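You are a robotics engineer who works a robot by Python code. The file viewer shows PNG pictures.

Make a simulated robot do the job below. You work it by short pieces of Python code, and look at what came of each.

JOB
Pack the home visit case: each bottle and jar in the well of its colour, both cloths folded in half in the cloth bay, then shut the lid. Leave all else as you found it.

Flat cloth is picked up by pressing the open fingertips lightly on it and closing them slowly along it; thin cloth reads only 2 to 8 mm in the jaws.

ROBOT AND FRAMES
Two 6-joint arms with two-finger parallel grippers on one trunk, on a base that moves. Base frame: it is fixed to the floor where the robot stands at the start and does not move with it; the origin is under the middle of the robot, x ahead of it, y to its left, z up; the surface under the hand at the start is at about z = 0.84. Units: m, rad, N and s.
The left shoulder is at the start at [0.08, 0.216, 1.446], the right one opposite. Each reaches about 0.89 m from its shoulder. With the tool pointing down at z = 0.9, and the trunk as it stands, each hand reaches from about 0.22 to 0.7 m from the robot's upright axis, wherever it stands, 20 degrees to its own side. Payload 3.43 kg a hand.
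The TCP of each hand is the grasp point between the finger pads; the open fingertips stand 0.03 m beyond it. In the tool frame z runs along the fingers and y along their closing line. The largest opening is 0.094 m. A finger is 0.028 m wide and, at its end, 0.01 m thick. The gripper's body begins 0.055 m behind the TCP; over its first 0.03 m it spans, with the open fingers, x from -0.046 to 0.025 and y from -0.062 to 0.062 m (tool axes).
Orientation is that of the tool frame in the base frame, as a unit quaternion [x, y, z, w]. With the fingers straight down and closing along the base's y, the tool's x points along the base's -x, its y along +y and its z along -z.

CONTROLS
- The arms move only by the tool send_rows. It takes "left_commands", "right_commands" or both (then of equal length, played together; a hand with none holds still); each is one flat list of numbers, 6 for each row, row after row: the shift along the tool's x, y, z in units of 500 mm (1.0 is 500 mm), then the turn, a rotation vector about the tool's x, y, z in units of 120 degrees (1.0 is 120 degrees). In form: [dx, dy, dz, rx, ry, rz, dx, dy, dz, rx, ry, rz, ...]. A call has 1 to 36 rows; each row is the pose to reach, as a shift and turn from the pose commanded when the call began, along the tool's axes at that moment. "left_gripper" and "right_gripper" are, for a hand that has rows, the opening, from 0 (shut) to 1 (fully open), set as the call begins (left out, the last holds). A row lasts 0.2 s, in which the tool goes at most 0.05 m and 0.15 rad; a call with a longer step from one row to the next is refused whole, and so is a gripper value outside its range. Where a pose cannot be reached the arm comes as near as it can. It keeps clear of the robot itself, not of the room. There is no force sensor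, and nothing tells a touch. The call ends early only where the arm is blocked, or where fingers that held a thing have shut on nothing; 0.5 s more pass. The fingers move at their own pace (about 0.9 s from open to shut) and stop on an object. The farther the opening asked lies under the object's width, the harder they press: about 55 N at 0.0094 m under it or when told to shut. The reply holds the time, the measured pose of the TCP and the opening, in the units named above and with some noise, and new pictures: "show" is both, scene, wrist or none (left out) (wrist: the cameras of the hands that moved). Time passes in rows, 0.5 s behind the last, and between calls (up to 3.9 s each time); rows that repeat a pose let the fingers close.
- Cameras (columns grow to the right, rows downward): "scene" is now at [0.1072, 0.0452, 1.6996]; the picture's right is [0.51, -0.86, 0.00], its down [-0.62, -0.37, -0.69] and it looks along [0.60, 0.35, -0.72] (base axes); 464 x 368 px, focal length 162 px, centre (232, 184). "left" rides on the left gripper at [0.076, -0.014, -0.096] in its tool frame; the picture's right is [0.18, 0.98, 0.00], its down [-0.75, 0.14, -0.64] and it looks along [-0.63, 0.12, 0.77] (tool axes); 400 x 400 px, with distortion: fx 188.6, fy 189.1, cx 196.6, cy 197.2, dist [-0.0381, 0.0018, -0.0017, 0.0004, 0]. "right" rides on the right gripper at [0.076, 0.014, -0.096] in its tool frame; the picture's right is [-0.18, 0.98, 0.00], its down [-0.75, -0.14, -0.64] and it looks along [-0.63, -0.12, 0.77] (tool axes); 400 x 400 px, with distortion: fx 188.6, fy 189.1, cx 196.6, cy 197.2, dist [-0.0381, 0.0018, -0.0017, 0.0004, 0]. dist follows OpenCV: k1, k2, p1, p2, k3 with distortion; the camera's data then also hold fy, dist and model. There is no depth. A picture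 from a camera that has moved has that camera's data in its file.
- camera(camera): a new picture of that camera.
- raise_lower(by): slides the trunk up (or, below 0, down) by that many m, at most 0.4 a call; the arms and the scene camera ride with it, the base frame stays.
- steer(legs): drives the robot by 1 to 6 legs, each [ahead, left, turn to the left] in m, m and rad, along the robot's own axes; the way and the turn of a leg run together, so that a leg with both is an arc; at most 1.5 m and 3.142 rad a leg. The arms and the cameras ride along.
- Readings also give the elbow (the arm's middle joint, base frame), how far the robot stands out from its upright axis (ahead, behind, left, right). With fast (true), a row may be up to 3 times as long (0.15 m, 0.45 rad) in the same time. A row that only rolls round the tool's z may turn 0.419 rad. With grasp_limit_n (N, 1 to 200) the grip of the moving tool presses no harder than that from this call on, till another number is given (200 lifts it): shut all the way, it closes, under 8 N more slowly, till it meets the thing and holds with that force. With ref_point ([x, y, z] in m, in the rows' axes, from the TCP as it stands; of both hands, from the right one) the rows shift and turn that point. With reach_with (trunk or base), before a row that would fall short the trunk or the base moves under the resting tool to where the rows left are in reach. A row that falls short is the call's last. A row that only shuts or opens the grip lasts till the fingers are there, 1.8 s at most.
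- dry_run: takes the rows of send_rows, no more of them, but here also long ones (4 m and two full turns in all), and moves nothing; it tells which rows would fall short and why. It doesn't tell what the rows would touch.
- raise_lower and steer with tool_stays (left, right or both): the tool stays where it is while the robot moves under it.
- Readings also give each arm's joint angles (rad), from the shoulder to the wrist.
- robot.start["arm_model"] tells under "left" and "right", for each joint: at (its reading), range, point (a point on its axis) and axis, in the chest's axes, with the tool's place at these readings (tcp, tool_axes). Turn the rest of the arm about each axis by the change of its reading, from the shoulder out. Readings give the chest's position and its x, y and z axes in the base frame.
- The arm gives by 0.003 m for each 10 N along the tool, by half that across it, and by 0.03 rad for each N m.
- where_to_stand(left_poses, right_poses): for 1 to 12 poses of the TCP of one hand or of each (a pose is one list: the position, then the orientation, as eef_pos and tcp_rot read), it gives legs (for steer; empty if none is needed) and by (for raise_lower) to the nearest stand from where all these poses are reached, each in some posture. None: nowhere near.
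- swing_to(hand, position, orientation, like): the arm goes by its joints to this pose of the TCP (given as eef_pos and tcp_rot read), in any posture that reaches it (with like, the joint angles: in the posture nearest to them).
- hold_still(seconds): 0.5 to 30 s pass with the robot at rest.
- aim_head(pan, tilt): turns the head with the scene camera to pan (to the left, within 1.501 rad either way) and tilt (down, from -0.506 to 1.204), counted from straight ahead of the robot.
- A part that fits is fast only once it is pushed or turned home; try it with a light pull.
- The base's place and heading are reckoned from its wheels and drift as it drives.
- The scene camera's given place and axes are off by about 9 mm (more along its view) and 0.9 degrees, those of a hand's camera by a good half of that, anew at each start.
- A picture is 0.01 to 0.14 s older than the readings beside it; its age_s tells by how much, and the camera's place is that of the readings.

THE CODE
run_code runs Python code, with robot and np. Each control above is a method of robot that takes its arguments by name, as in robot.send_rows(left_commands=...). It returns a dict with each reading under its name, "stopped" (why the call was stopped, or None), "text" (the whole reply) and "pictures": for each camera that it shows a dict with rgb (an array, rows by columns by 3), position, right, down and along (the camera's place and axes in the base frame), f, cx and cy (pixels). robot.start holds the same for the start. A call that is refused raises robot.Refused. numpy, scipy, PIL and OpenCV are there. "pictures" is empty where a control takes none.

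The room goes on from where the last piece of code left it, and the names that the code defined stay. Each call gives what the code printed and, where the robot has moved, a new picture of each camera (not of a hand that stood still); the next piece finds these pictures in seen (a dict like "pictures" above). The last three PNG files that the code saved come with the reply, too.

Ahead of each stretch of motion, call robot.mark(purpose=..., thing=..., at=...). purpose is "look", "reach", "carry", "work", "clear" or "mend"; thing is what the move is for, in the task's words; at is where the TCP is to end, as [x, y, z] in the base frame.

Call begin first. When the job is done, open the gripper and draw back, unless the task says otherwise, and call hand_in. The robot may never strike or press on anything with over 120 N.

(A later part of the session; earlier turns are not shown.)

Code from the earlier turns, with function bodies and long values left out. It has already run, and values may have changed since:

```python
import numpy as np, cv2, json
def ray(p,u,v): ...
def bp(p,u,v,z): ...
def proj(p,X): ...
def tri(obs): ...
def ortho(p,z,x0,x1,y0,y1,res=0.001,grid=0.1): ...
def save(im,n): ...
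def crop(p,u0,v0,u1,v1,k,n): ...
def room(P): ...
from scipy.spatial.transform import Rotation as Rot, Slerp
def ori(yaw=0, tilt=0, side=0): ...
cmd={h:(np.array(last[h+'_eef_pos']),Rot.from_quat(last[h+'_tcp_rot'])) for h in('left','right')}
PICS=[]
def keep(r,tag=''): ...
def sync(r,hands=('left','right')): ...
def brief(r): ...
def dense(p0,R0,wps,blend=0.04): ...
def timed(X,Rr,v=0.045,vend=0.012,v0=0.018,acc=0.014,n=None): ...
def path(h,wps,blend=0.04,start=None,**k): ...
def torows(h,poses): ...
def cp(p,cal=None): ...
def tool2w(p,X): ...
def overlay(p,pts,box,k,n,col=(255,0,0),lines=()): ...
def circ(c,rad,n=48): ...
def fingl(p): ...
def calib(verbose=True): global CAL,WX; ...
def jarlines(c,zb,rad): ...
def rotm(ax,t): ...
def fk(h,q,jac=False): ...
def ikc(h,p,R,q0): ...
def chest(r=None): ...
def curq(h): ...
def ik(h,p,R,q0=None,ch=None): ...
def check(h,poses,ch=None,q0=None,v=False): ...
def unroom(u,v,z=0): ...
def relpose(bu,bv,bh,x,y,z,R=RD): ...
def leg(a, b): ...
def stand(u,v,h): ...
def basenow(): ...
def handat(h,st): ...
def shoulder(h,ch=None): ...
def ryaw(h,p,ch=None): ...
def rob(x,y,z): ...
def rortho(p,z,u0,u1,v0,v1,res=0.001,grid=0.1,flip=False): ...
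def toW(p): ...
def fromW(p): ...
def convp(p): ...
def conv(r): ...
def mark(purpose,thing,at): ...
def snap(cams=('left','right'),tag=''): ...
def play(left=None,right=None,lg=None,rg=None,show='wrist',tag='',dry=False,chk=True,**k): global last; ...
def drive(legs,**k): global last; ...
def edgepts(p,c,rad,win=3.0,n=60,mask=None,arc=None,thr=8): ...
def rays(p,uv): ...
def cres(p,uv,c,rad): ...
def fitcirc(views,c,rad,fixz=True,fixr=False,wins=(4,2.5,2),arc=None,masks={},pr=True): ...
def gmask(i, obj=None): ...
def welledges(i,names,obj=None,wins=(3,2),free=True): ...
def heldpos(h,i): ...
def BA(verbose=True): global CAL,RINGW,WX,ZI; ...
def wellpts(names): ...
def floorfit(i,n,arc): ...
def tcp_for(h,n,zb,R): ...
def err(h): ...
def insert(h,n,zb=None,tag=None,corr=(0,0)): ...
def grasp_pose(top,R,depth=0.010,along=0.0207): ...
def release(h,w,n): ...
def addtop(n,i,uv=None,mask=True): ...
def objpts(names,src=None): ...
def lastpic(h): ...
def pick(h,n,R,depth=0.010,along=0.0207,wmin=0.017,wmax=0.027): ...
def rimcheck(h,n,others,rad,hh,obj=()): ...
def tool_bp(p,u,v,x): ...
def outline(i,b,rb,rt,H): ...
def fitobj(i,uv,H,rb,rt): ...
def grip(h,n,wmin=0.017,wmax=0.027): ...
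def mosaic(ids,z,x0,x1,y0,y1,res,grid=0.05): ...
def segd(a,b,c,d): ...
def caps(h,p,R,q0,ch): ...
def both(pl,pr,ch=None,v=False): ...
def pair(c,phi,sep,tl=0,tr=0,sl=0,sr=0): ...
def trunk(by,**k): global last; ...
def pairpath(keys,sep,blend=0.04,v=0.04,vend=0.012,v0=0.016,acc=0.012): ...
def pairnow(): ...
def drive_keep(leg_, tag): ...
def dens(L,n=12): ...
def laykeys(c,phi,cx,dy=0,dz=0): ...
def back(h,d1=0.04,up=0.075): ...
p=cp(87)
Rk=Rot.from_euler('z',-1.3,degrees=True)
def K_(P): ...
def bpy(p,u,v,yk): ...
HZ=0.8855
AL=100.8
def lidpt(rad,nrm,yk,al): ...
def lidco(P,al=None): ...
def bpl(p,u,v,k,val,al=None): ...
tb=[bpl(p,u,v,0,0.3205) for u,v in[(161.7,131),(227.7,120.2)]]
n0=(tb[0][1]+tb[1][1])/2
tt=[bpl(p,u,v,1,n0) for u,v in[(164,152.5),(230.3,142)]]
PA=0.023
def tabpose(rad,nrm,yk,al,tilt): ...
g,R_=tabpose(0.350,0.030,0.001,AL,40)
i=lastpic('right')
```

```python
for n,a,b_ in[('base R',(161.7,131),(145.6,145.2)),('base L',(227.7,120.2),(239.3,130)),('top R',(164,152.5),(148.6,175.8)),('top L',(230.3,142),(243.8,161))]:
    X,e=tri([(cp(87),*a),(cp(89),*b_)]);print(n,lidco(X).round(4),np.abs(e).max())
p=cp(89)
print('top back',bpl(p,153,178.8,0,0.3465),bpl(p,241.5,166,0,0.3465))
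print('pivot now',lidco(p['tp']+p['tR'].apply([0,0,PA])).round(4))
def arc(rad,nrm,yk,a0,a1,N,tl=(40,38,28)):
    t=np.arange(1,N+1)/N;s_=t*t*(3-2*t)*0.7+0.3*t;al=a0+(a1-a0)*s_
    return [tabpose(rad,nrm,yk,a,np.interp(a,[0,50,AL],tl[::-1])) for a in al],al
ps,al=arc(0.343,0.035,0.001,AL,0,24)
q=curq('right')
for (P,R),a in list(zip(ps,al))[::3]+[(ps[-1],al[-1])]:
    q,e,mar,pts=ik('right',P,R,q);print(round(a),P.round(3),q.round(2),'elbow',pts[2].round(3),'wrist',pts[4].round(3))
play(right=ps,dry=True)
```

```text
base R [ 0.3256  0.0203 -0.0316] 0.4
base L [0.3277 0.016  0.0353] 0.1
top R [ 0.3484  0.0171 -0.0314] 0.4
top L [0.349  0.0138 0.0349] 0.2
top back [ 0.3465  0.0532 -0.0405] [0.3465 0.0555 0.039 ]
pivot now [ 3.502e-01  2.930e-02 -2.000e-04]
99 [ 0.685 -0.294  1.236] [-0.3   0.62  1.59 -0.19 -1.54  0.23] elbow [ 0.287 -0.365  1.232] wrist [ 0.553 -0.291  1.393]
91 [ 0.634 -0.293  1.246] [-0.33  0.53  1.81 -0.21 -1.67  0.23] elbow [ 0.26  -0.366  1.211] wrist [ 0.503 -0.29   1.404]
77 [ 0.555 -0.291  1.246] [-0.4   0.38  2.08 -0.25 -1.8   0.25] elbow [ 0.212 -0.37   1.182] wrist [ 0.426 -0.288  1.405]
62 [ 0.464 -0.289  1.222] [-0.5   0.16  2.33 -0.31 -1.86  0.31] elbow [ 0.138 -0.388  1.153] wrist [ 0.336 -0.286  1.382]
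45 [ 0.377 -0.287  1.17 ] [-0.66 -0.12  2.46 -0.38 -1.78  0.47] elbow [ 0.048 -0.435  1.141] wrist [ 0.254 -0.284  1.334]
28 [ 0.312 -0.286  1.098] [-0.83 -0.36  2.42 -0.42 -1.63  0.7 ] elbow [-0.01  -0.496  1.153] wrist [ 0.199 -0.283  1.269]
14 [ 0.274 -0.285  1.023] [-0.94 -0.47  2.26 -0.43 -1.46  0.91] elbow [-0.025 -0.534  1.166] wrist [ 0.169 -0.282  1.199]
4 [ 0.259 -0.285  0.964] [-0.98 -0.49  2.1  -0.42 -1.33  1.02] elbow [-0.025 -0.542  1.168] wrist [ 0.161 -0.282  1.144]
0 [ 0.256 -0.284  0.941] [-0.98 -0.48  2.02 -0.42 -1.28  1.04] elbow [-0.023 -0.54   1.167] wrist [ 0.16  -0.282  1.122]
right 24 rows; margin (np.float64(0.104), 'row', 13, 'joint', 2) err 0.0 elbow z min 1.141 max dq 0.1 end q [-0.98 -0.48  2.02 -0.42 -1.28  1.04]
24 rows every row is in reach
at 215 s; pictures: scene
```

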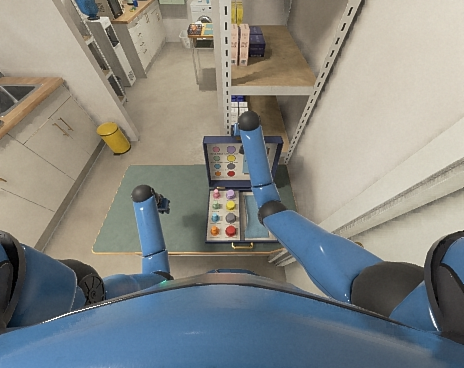

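```python
RAD_,NRM_,YK_=0.3445,0.030,0.0025
g,R_=tabpose(RAD_,NRM_,YK_,AL,40)
r=play(right=path('right',[(g,R_)],n=1),show=None)
r=play(right=[cmd['right']],rg=0,grasp_limit_n=14,tag='tab gripped')
i0=lastpic('right');crop(PICS[i0],110,110,290,240,6,'a.png')
assert 0.06<r['right_width']<0.078
def arcp(a0,a1,N,lin=0.35):
    t=np.arange(1,N+1)/N;s_=t*t*(3-2*t)*(1-lin)+lin*t
    return [tabpose(RAD_,NRM_,YK_,a,np.interp(a,[0,50,AL],[28,38,40])) for a in a0+(a1-a0)*s_]
mark("work","lid",tabpose(RAD_,NRM_,YK_,0,28)[0])
r=play(right=arcp(AL,78,7),tag='lid 78',show='both')
crop(PICS[lastpic('right')],110,110,290,240,6,'b.png')
```

```text
t 215.6 stopped None base [-0.0224, -0.2072, -0.0322] chest z 1.5055
  left [0.4198, 0.1006, 1.011] w 0.0164 err mm [-0.2  0.6  1. ] rot [ 0.002  0.001 -0.005] q [0.33, -0.03, 0.0, 1.944, 0.04, -1.78, -0.291] elb [0.093, 0.008, 1.142]
  right [0.6889, -0.2937, 1.2363] w 0.0936 err mm [-0.4 -0.9  0.4] rot [-0.004 -0.006 -0.001] q [-0.304, 0.628, 0.0, 1.578, -0.192, -1.527, 0.234] elb [0.289, -0.365, 1.234]
t 218.0 stopped None base [-0.0224, -0.2072, -0.0322] chest z 1.5055
  left [0.4197, 0.101, 1.0109] w 0.0164 err mm [-0.3  1.   0.9] rot [ 0.002  0.001 -0.003] q [0.33, -0.03, 0.0, 1.944, 0.04, -1.78, -0.291] elb [0.093, 0.009, 1.142]
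  right [0.6891, -0.2927, 1.2358] w 0.07 err mm [-0.2  0.1 -0.1] rot [ 0.004 -0.003  0.002] q [-0.302, 0.63, 0.0, 1.576, -0.183, -1.527, 0.236] elb [0.29, -0.365, 1.235]
pic 90 right tab gripped
right 7 rows; margin (np.float64(0.198), 'row', 6, 'joint', 4) err 0.0 elbow z min 1.182 max dq 0.1 end q [-0.4   0.38  2.09 -0.25 -1.81  0.25]
t 219.9 stopped None base [-0.0223, -0.2073, -0.0322] chest z 1.5054
  left [0.4216, 0.1006, 1.0103] w 0.0164 err mm [1.6 0.6 0.3] rot [ 0.002  0.003 -0.003] q [0.328, -0.03, 0.0, 1.944, 0.04, -1.782, -0.291] elb [0.094, 0.009, 1.142]
  right [0.5545, -0.29, 1.2437] w 0.07 err mm [ 1.2 -0.3 -2.9] rot [ 0.001 -0.001  0.003] q [-0.401, 0.368, 0.0, 2.091, -0.25, -1.805, 0.25] elb [0.209, -0.371, 1.181]
pic 91 scene lid 78
pic 92 right lid 78
at 220 s; pictures: scene, right, a.png, b.png
```

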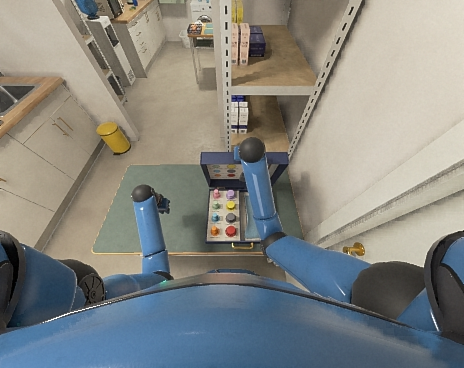

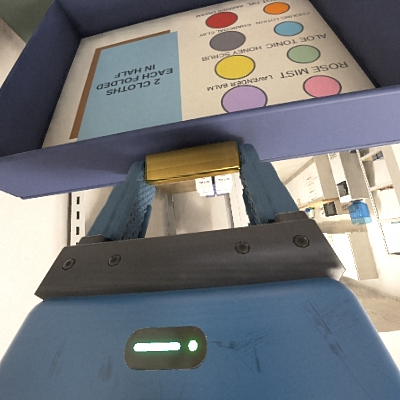

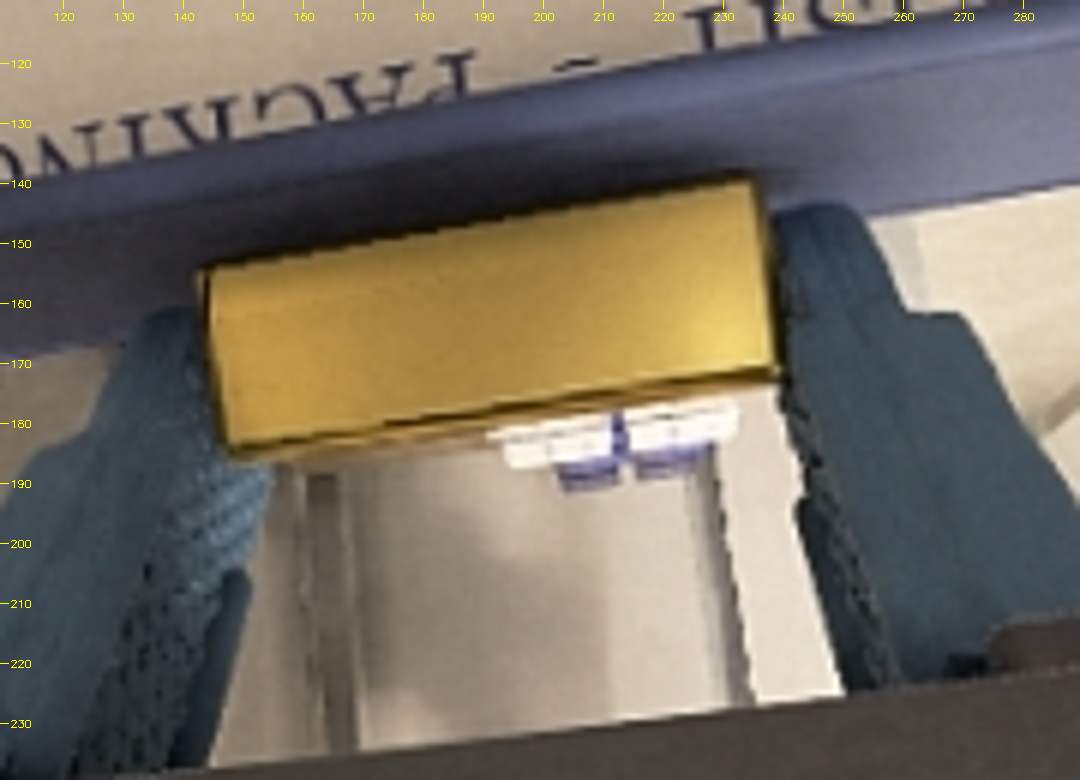

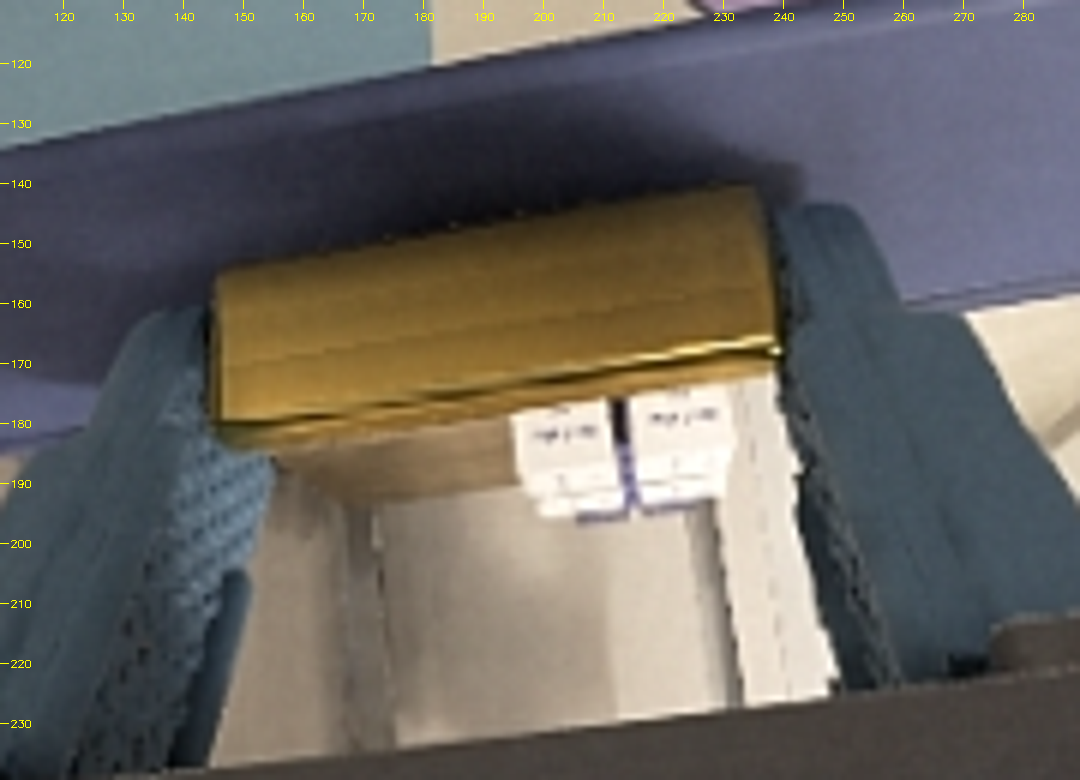

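```python
def tool_y(p,u,v,y):
    o,d=ray(p,u,v);o=p['tR'].inv().apply(o-p['tp']);d=p['tR'].inv().apply(d);return (o+d*(y-o[1])/d[1])
def pairw(p,a,b_,w=0.070):
    # two corners w apart along the tool's y, at one depth
    oa,da=ray(p,*a);ob,db=ray(p,*b_);Y=p['tR'].apply([0,1,0])
    t=np.linalg.lstsq(np.stack([-da,db],1),w*Y,rcond=None)[0];X=oa+(da*t[0]+db*t[1])/2
    return X
for i,al,pts in[(90,AL,{'base':[(142.3,154.5),(235.8,138.5)],'top':[(145.8,183.5),(240.2,170.5)]}),(92,78,{'base':[(144.5,154),(235.5,139)],'top':[(144.5,180),(240.2,166.5)]}),(89,AL,{'base':[(145.6,145.2),(239.3,130)],'top':[(148.6,175.8),(243.8,161)]})]:
    p=cp(i)
    for n,(a,b_) in pts.items():
        X=pairw(p,a,b_);print(i,n,'tool',p['tR'].inv().apply(X-p['tp']).round(4),'lid',lidco(X,al).round(4))
p=cp(92);print('pivot',lidco(p['tp']+p['tR'].apply([0,0,PA]),78).round(4))
```

```text
90 base tool [ 0.0178 -0.0012  0.0317] lid [0.3251 0.0254 0.0015]
90 top tool [ 0.0006 -0.0013  0.0172] lid [0.3476 0.025  0.0014]
92 base tool [ 0.0161 -0.0012  0.0355] lid [0.323  0.022  0.0011]
92 top tool [ 0.0038 -0.0014  0.0173] lid [0.3448 0.0246 0.0008]
89 base tool [0.0224 0.002  0.036 ] lid [0.3245 0.0254 0.0017]
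89 top tool [0.0056 0.0017 0.0201] lid [0.3476 0.0236 0.0016]
pivot [0.3415 0.0306 0.0023]
at 220 s; pictures: none, as the robot has not moved
```

```python
HX=0.6135
def lidpt(rad,nrm,yk,al):
    a=np.radians(al);er=np.array([-np.cos(a),0,np.sin(a)]);en=np.array([np.sin(a),0,np.cos(a)])
    return np.array([HX,-0.2935,HZ])+Rk.apply(rad*er+nrm*en+[0,yk,0])
def lidco(P,al=None):
    a=np.radians(AL if al is None else al);q=Rk.inv().apply(np.array(P)-[HX,-0.2935,HZ])
    return np.array([q@[-np.cos(a),0,np.sin(a)],q@[np.sin(a),0,np.cos(a)],q[1]])
RAD_,NRM_=0.3422,0.027
mark("work","lid",tabpose(RAD_,NRM_,YK_,0,28)[0])
r=play(right=arcp(78,9,17),tag='lid 9',show='both')
crop(PICS[lastpic('right')],40,0,360,260,4,'b.png')
crop(r['pictures']['scene'],190,160,310,280,8,'c.png')
```

```text
right 17 rows; margin (np.float64(0.111), 'row', 8, 'joint', 2) err 0.0 elbow z min 1.141 max dq 0.09 end q [-0.97 -0.48  2.16 -0.43 -1.38  0.98]
t 223.7 stopped None base [-0.0223, -0.2073, -0.0322] chest z 1.5055
  left [0.4213, 0.0995, 1.0104] w 0.0164 err mm [ 1.3 -0.5  0.4] rot [ 0.004  0.003 -0.005] q [0.328, -0.03, 0.0, 1.943, 0.04, -1.78, -0.291] elb [0.093, 0.008, 1.142]
  right [0.2704, -0.2841, 0.9885] w 0.07 err mm [ 1.9 -0.9  2.8] rot [-0.002 -0.013  0.   ] q [-0.969, -0.48, 0.0, 2.162, -0.44, -1.375, 0.977] elb [-0.025, -0.539, 1.167]
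pic 93 scene lid 9
pic 94 right lid 9
at 224 s; pictures: scene, right, b.png, c.png
```

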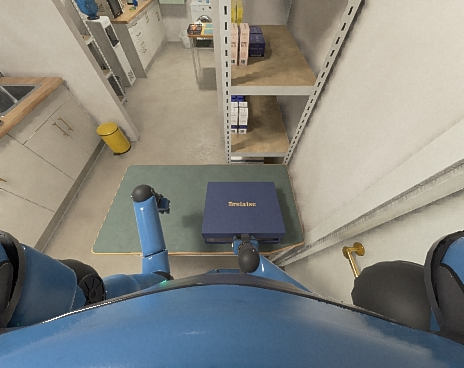

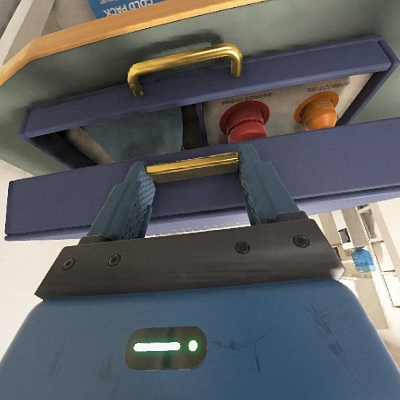

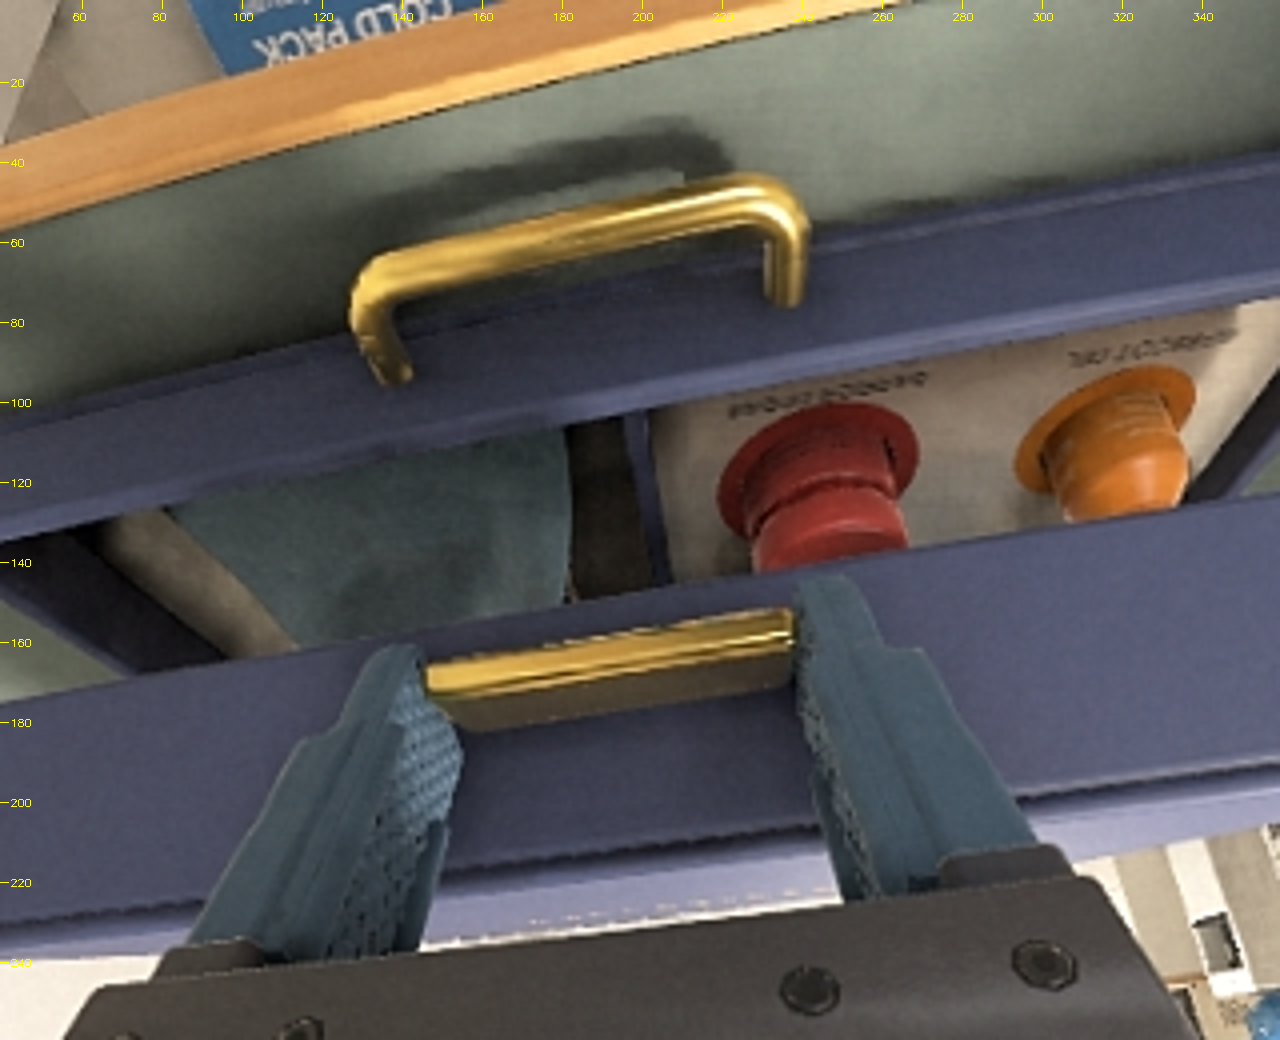

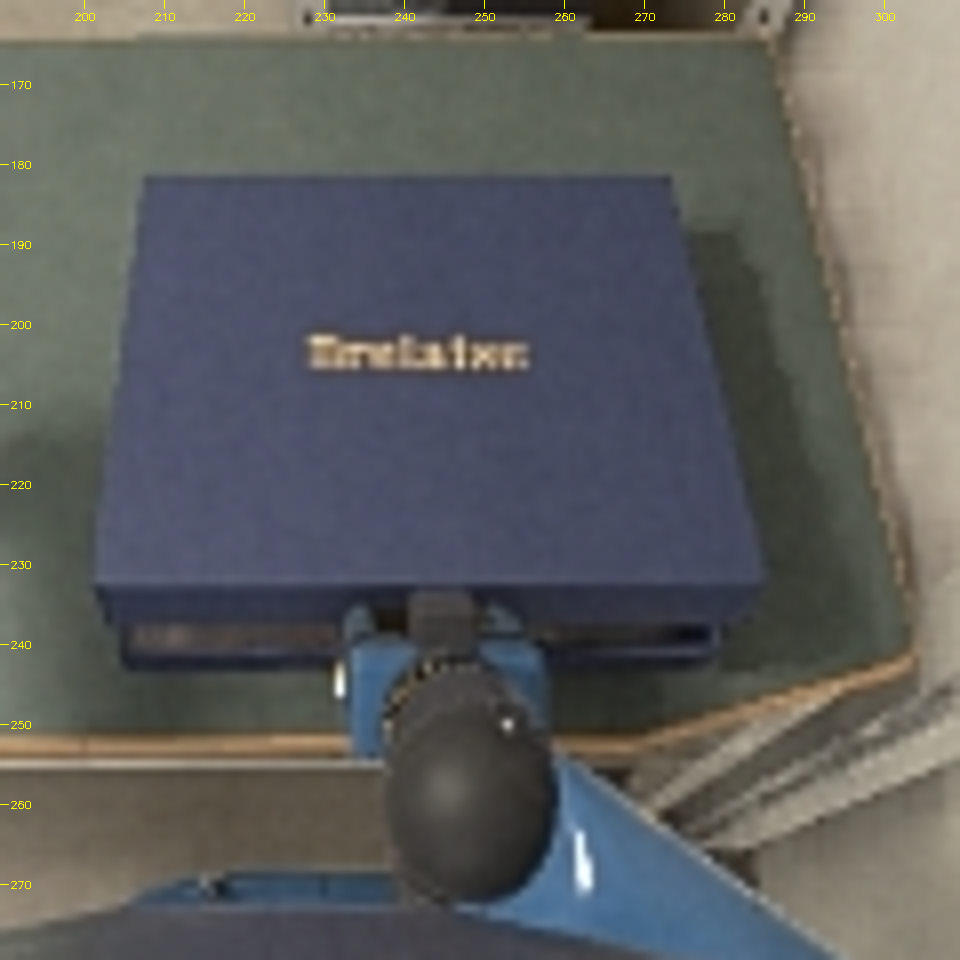

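```python
p=cp(94)
print('case near right rim',K_(bp(p,19,137,0.883)),'was',[-0.321,-0.1954])
for n,a,b_ in[('tab end lower',(146,166),(237.5,151.5)),('tab end upper',(147,174.5),(237.5,159.5)),('tab base upper',(155,182),(238,171))]:
    X=pairw(p,a,b_);print(n,X.round(4),'tool',p['tR'].inv().apply(X-p['tp']).round(4),'lid',lidco(X,9).round(4))
print('lid rim corner',bpy(p,9,181,-0.1925),'lid top corner',bpy(p,5,234,-0.1925))
crop(p,0,110,120,260,7,'a.png')
```

```text
case near right rim [-0.3156 -0.1951  0.883 ] was [-0.321, -0.1954]
tab end lower [ 0.2775 -0.2853  0.9586] tool [ 0.009  -0.001   0.0294] lid [0.3434 0.0197 0.0006]
tab end upper [ 0.2809 -0.286   0.9637] tool [ 0.0036 -0.0016  0.0267] lid [ 3.409e-01  2.520e-02 -1.000e-04]
tab base upper [ 0.2963 -0.2854  0.9644] tool [-0.01   -0.0007  0.0339] lid [0.3257 0.0283 0.0009]
lid rim corner [-0.3145 -0.1925  0.9379] lid top corner [-0.3056 -0.1925  0.9912]
at 224 s; pictures: a.png
```

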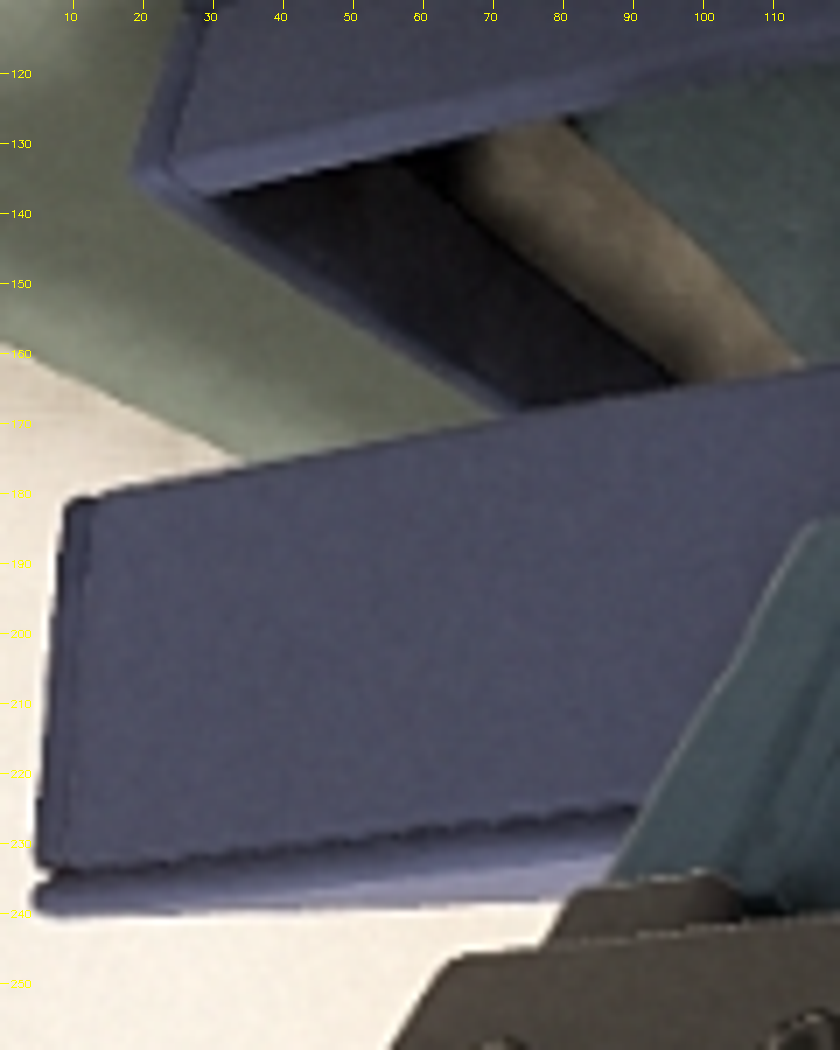

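```python
mark("work","lid",tabpose(RAD_,NRM_,YK_,-0.8,28)[0])
r=play(right=arcp(9,-0.8,7,0.25),tag='lid shut',show='both')
p=cp(lastpic('right'));crop(p,0,40,400,280,3,'b.png')
crop(r['pictures']['scene'],190,160,310,280,8,'c.png')
```

```text
right 7 rows; margin (np.float64(0.423), 'row', 0, 'joint', 2) err 0.0 elbow z min 1.165 max dq 0.03 end q [-0.98 -0.47  1.98 -0.42 -1.25  1.05]
t 225.5 stopped None base [-0.0224, -0.2073, -0.0322] chest z 1.5055
  left [0.4202, 0.0993, 1.0107] w 0.0164 err mm [ 0.2 -0.7  0.7] rot [ 0.004  0.003 -0.005] q [0.328, -0.03, 0.0, 1.943, 0.04, -1.78, -0.291] elb [0.093, 0.008, 1.142]
  right [0.2613, -0.2839, 0.9355] w 0.07 err mm [ 1.  -0.9  7.5] rot [-0.002 -0.02   0.002] q [-0.986, -0.473, 0.0, 1.998, -0.44, -1.253, 1.056] elb [-0.021, -0.538, 1.166]
pic 95 scene lid shut
pic 96 right lid shut
at 225 s; pictures: scene, right, b.png, c.png
```

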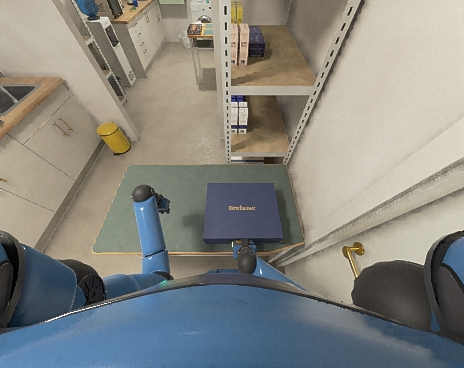

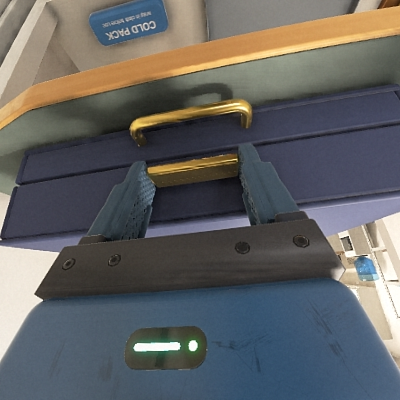

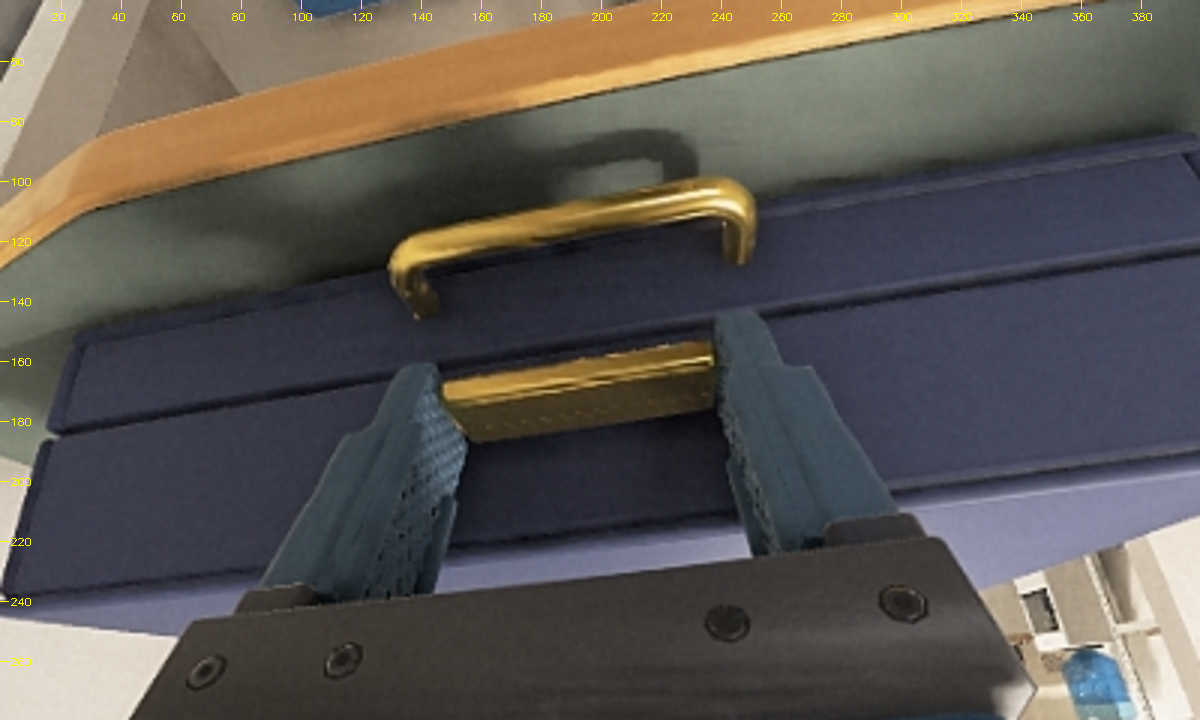

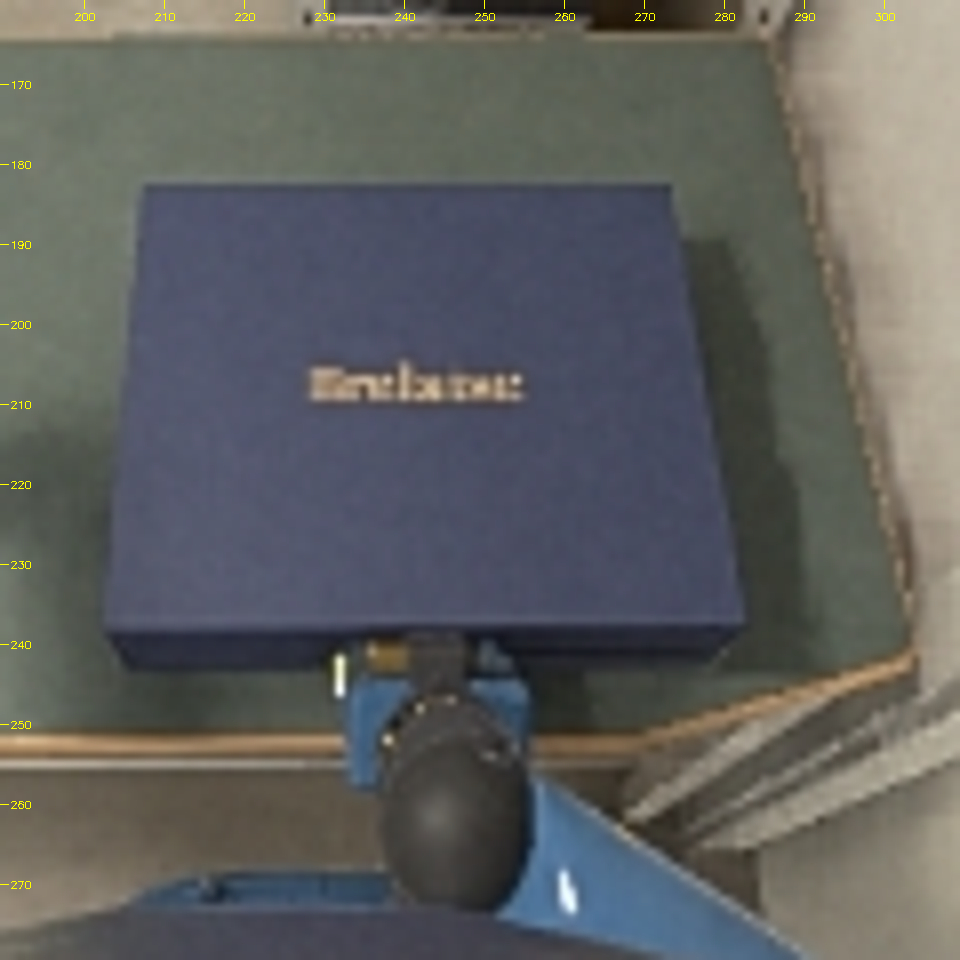

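```python
p=cp(96);crop(p,0,165,60,205,18,'a.png');crop(p,250,115,330,160,14,'b.png')
def bpx(p,u,v,xk):
    o,d=ray(p,u,v);o2=Rk.inv().apply(o-[0.61,-0.2935,0]);d2=Rk.inv().apply(d);return (o2+d2*(xk-o2[0])/d2[0]).round(4)
g_=p['rgb'].astype(float).mean(2)
for u in(60,300,370):
    v0=int(184.5-(u-15)*0.1575);print(u,v0-5,g_[v0-5:v0+6,u].round().astype(int),'mm/px',round(1000*(bpx(p,u,v0+1,-0.319)-bpx(p,u,v0,-0.319))[2],2),bpx(p,u,v0,-0.319))
```

```text
60 172 [59 61 57 44 29 19 41 65 65 62 63] mm/px 1.2 [-0.319  -0.136   0.8865]
300 134 [88 84 60 44 30 44 64 72 75 74 73] mm/px 1.0 [-0.319   0.093   0.8874]
370 123 [86 87 72 57 40 35 59 72 76 76 78] mm/px 1.0 [-0.319   0.1511  0.8869]
at 225 s; pictures: a.png, b.png
```

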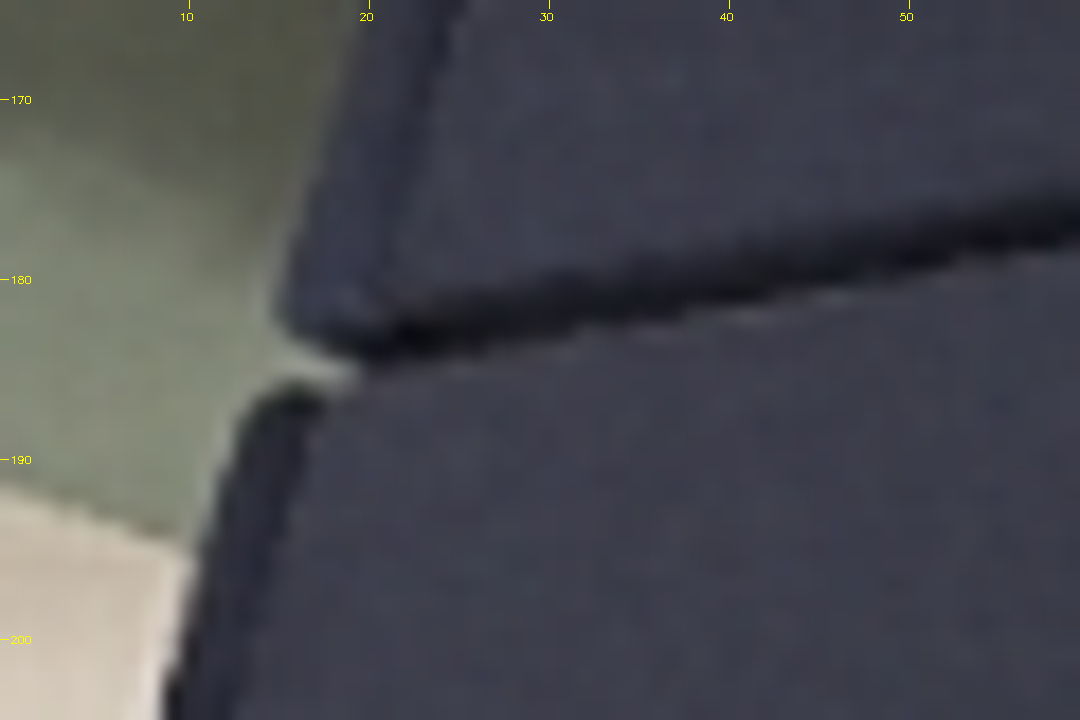

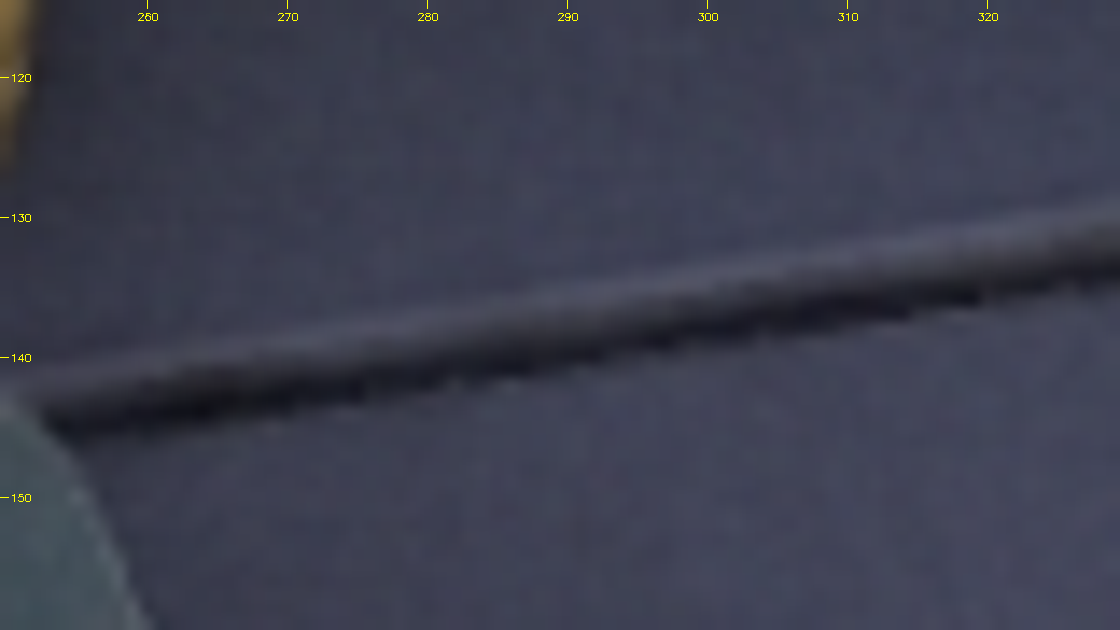

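```python
end=np.array([0.235,-0.37,1.03])
mark("clear","lid",end)
p0,R0_=cmd['right']
r=play(right=[(p0+[0,0,0.005],R0_)],show=None) if False else None
r=play(right=[cmd['right']],left=[cmd['left']],rg=0.094,lg=0.094,show=None)
ps=path('right',[(p0-R0_.apply([0,0,0.06]),R0_),(end,ori(-1.3,20))],blend=0.03)
r=play(right=ps,tag='clear',show='both')
p=cp(lastpic('right'));crop(p,0,0,400,280,3,'b.png')
crop(r['pictures']['scene'],80,130,320,280,5,'c.png')
```

```text
t 226.8 stopped None base [-0.0224, -0.2072, -0.0322] chest z 1.5055
  left [0.42, 0.1007, 1.0106] w 0.0936 err mm [0.  0.7 0.6] rot [ 0.004  0.003 -0.005] q [0.33, -0.03, 0.0, 1.943, 0.038, -1.78, -0.291] elb [0.094, 0.009, 1.142]
  right [0.2602, -0.2827, 0.9287] w 0.094 err mm [-0.1  0.3  0.7] rot [-0.002  0.005  0.001] q [-0.969, -0.464, 0.0, 1.979, -0.414, -1.25, 1.037] elb [-0.022, -0.534, 1.165]
right 7 rows; margin (np.float64(0.138), 'row', 6, 'joint', 2) err 0.0 elbow z min 1.167 max dq 0.16 end q [-0.54 -0.66  2.43 -0.18 -1.47  0.53]
t 228.5 stopped None base [-0.0224, -0.2072, -0.0322] chest z 1.5055
  left [0.4198, 0.1007, 1.0107] w 0.0936 err mm [-0.2  0.7  0.7] rot [ 0.004  0.003 -0.005] q [0.33, -0.03, 0.0, 1.943, 0.038, -1.78, -0.291] elb [0.094, 0.009, 1.142]
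  right [0.2341, -0.3695, 1.031] w 0.094 err mm [-0.9  0.5  1. ] rot [ 0.004  0.004 -0.004] q [-0.546, -0.658, 0.0, 2.431, -0.175, -1.473, 0.532] elb [-0.112, -0.525, 1.196]
pic 97 scene clear
pic 98 right clear
at 229 s; pictures: scene, right, left, b.png, c.png
```

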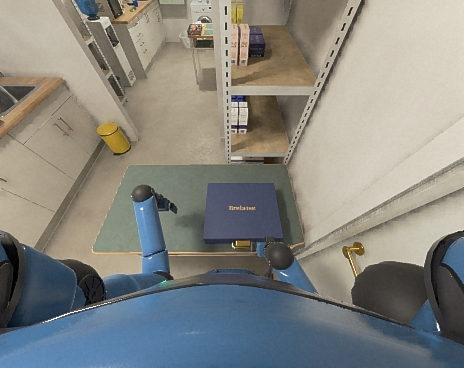

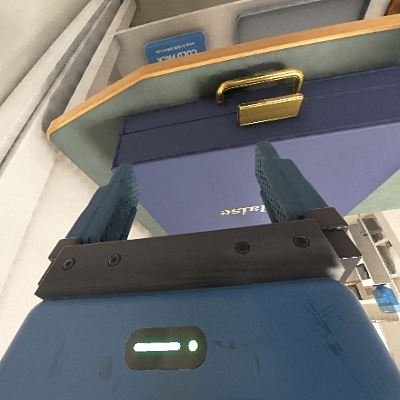

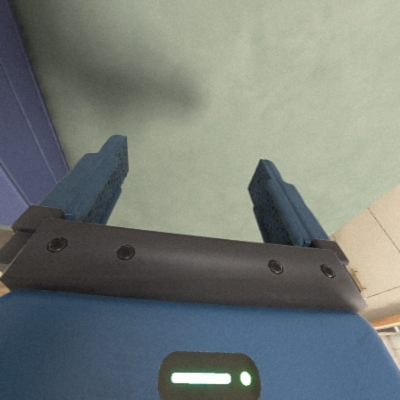

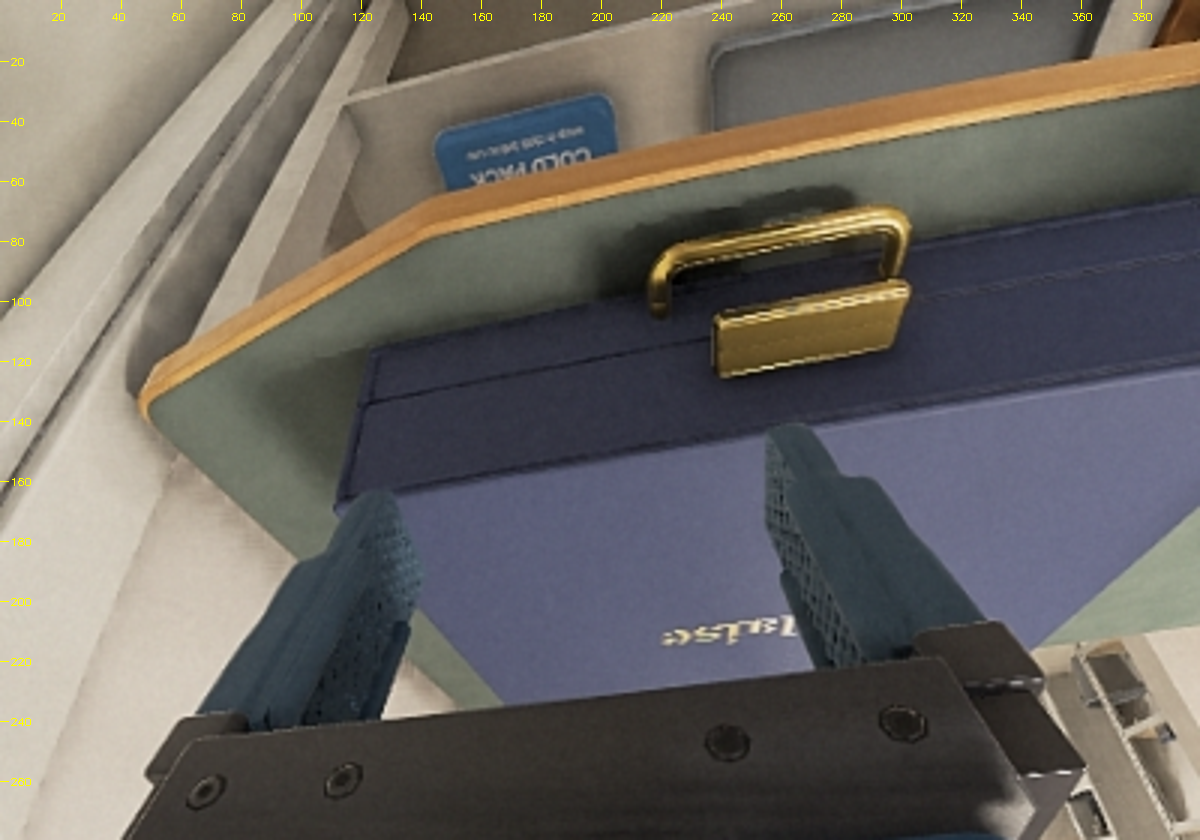

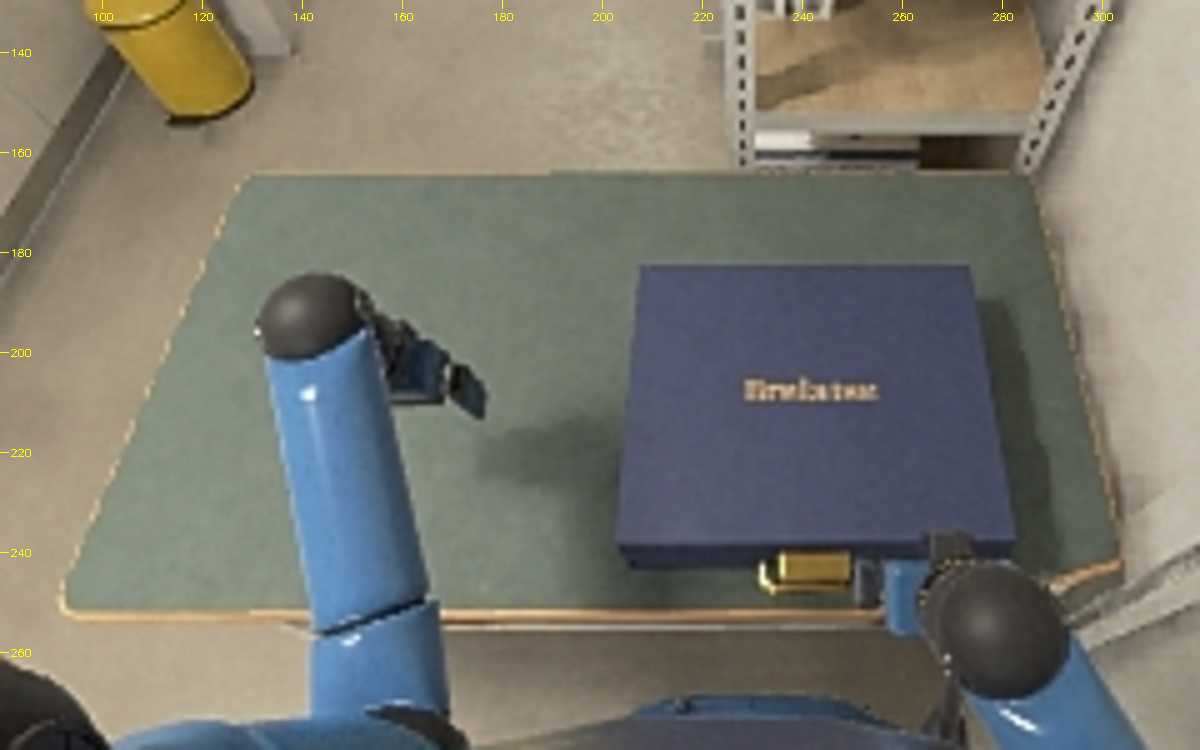

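```python
from PIL import Image
r = robot.camera(camera="scene")
im = r["pictures"]["scene"]["rgb"]
Image.fromarray(im).resize((928,736), Image.LANCZOS).save("final_scene.png")
print(r["text"][:1500])
```

```text
taken
at 229 s; pictures: final_scene.png
```

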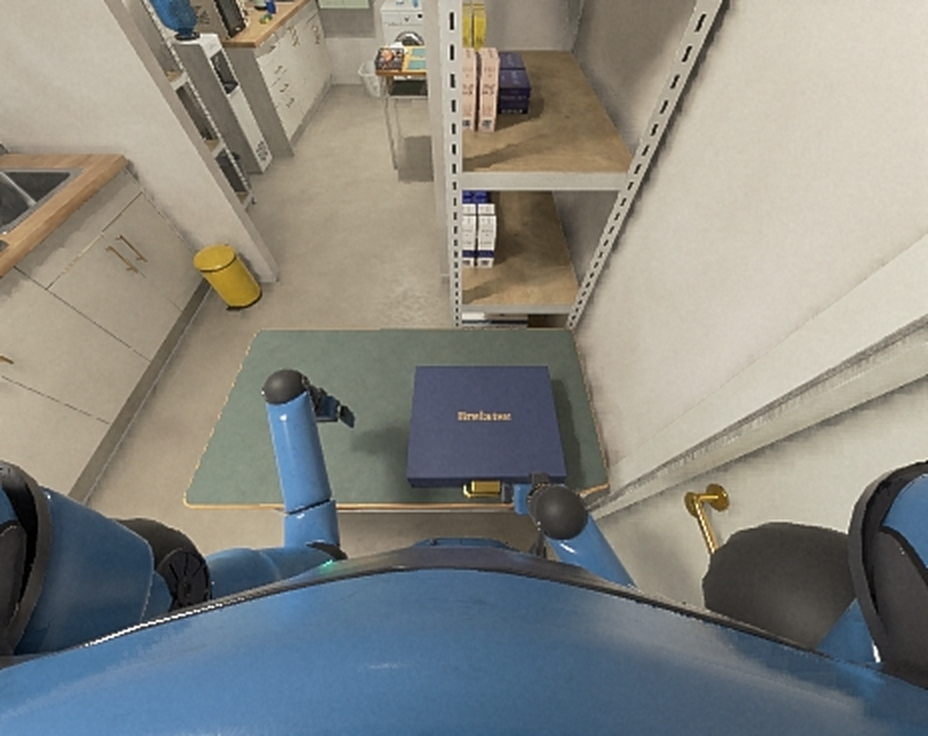

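Request:
hand_in()

```text
Handed in.
```

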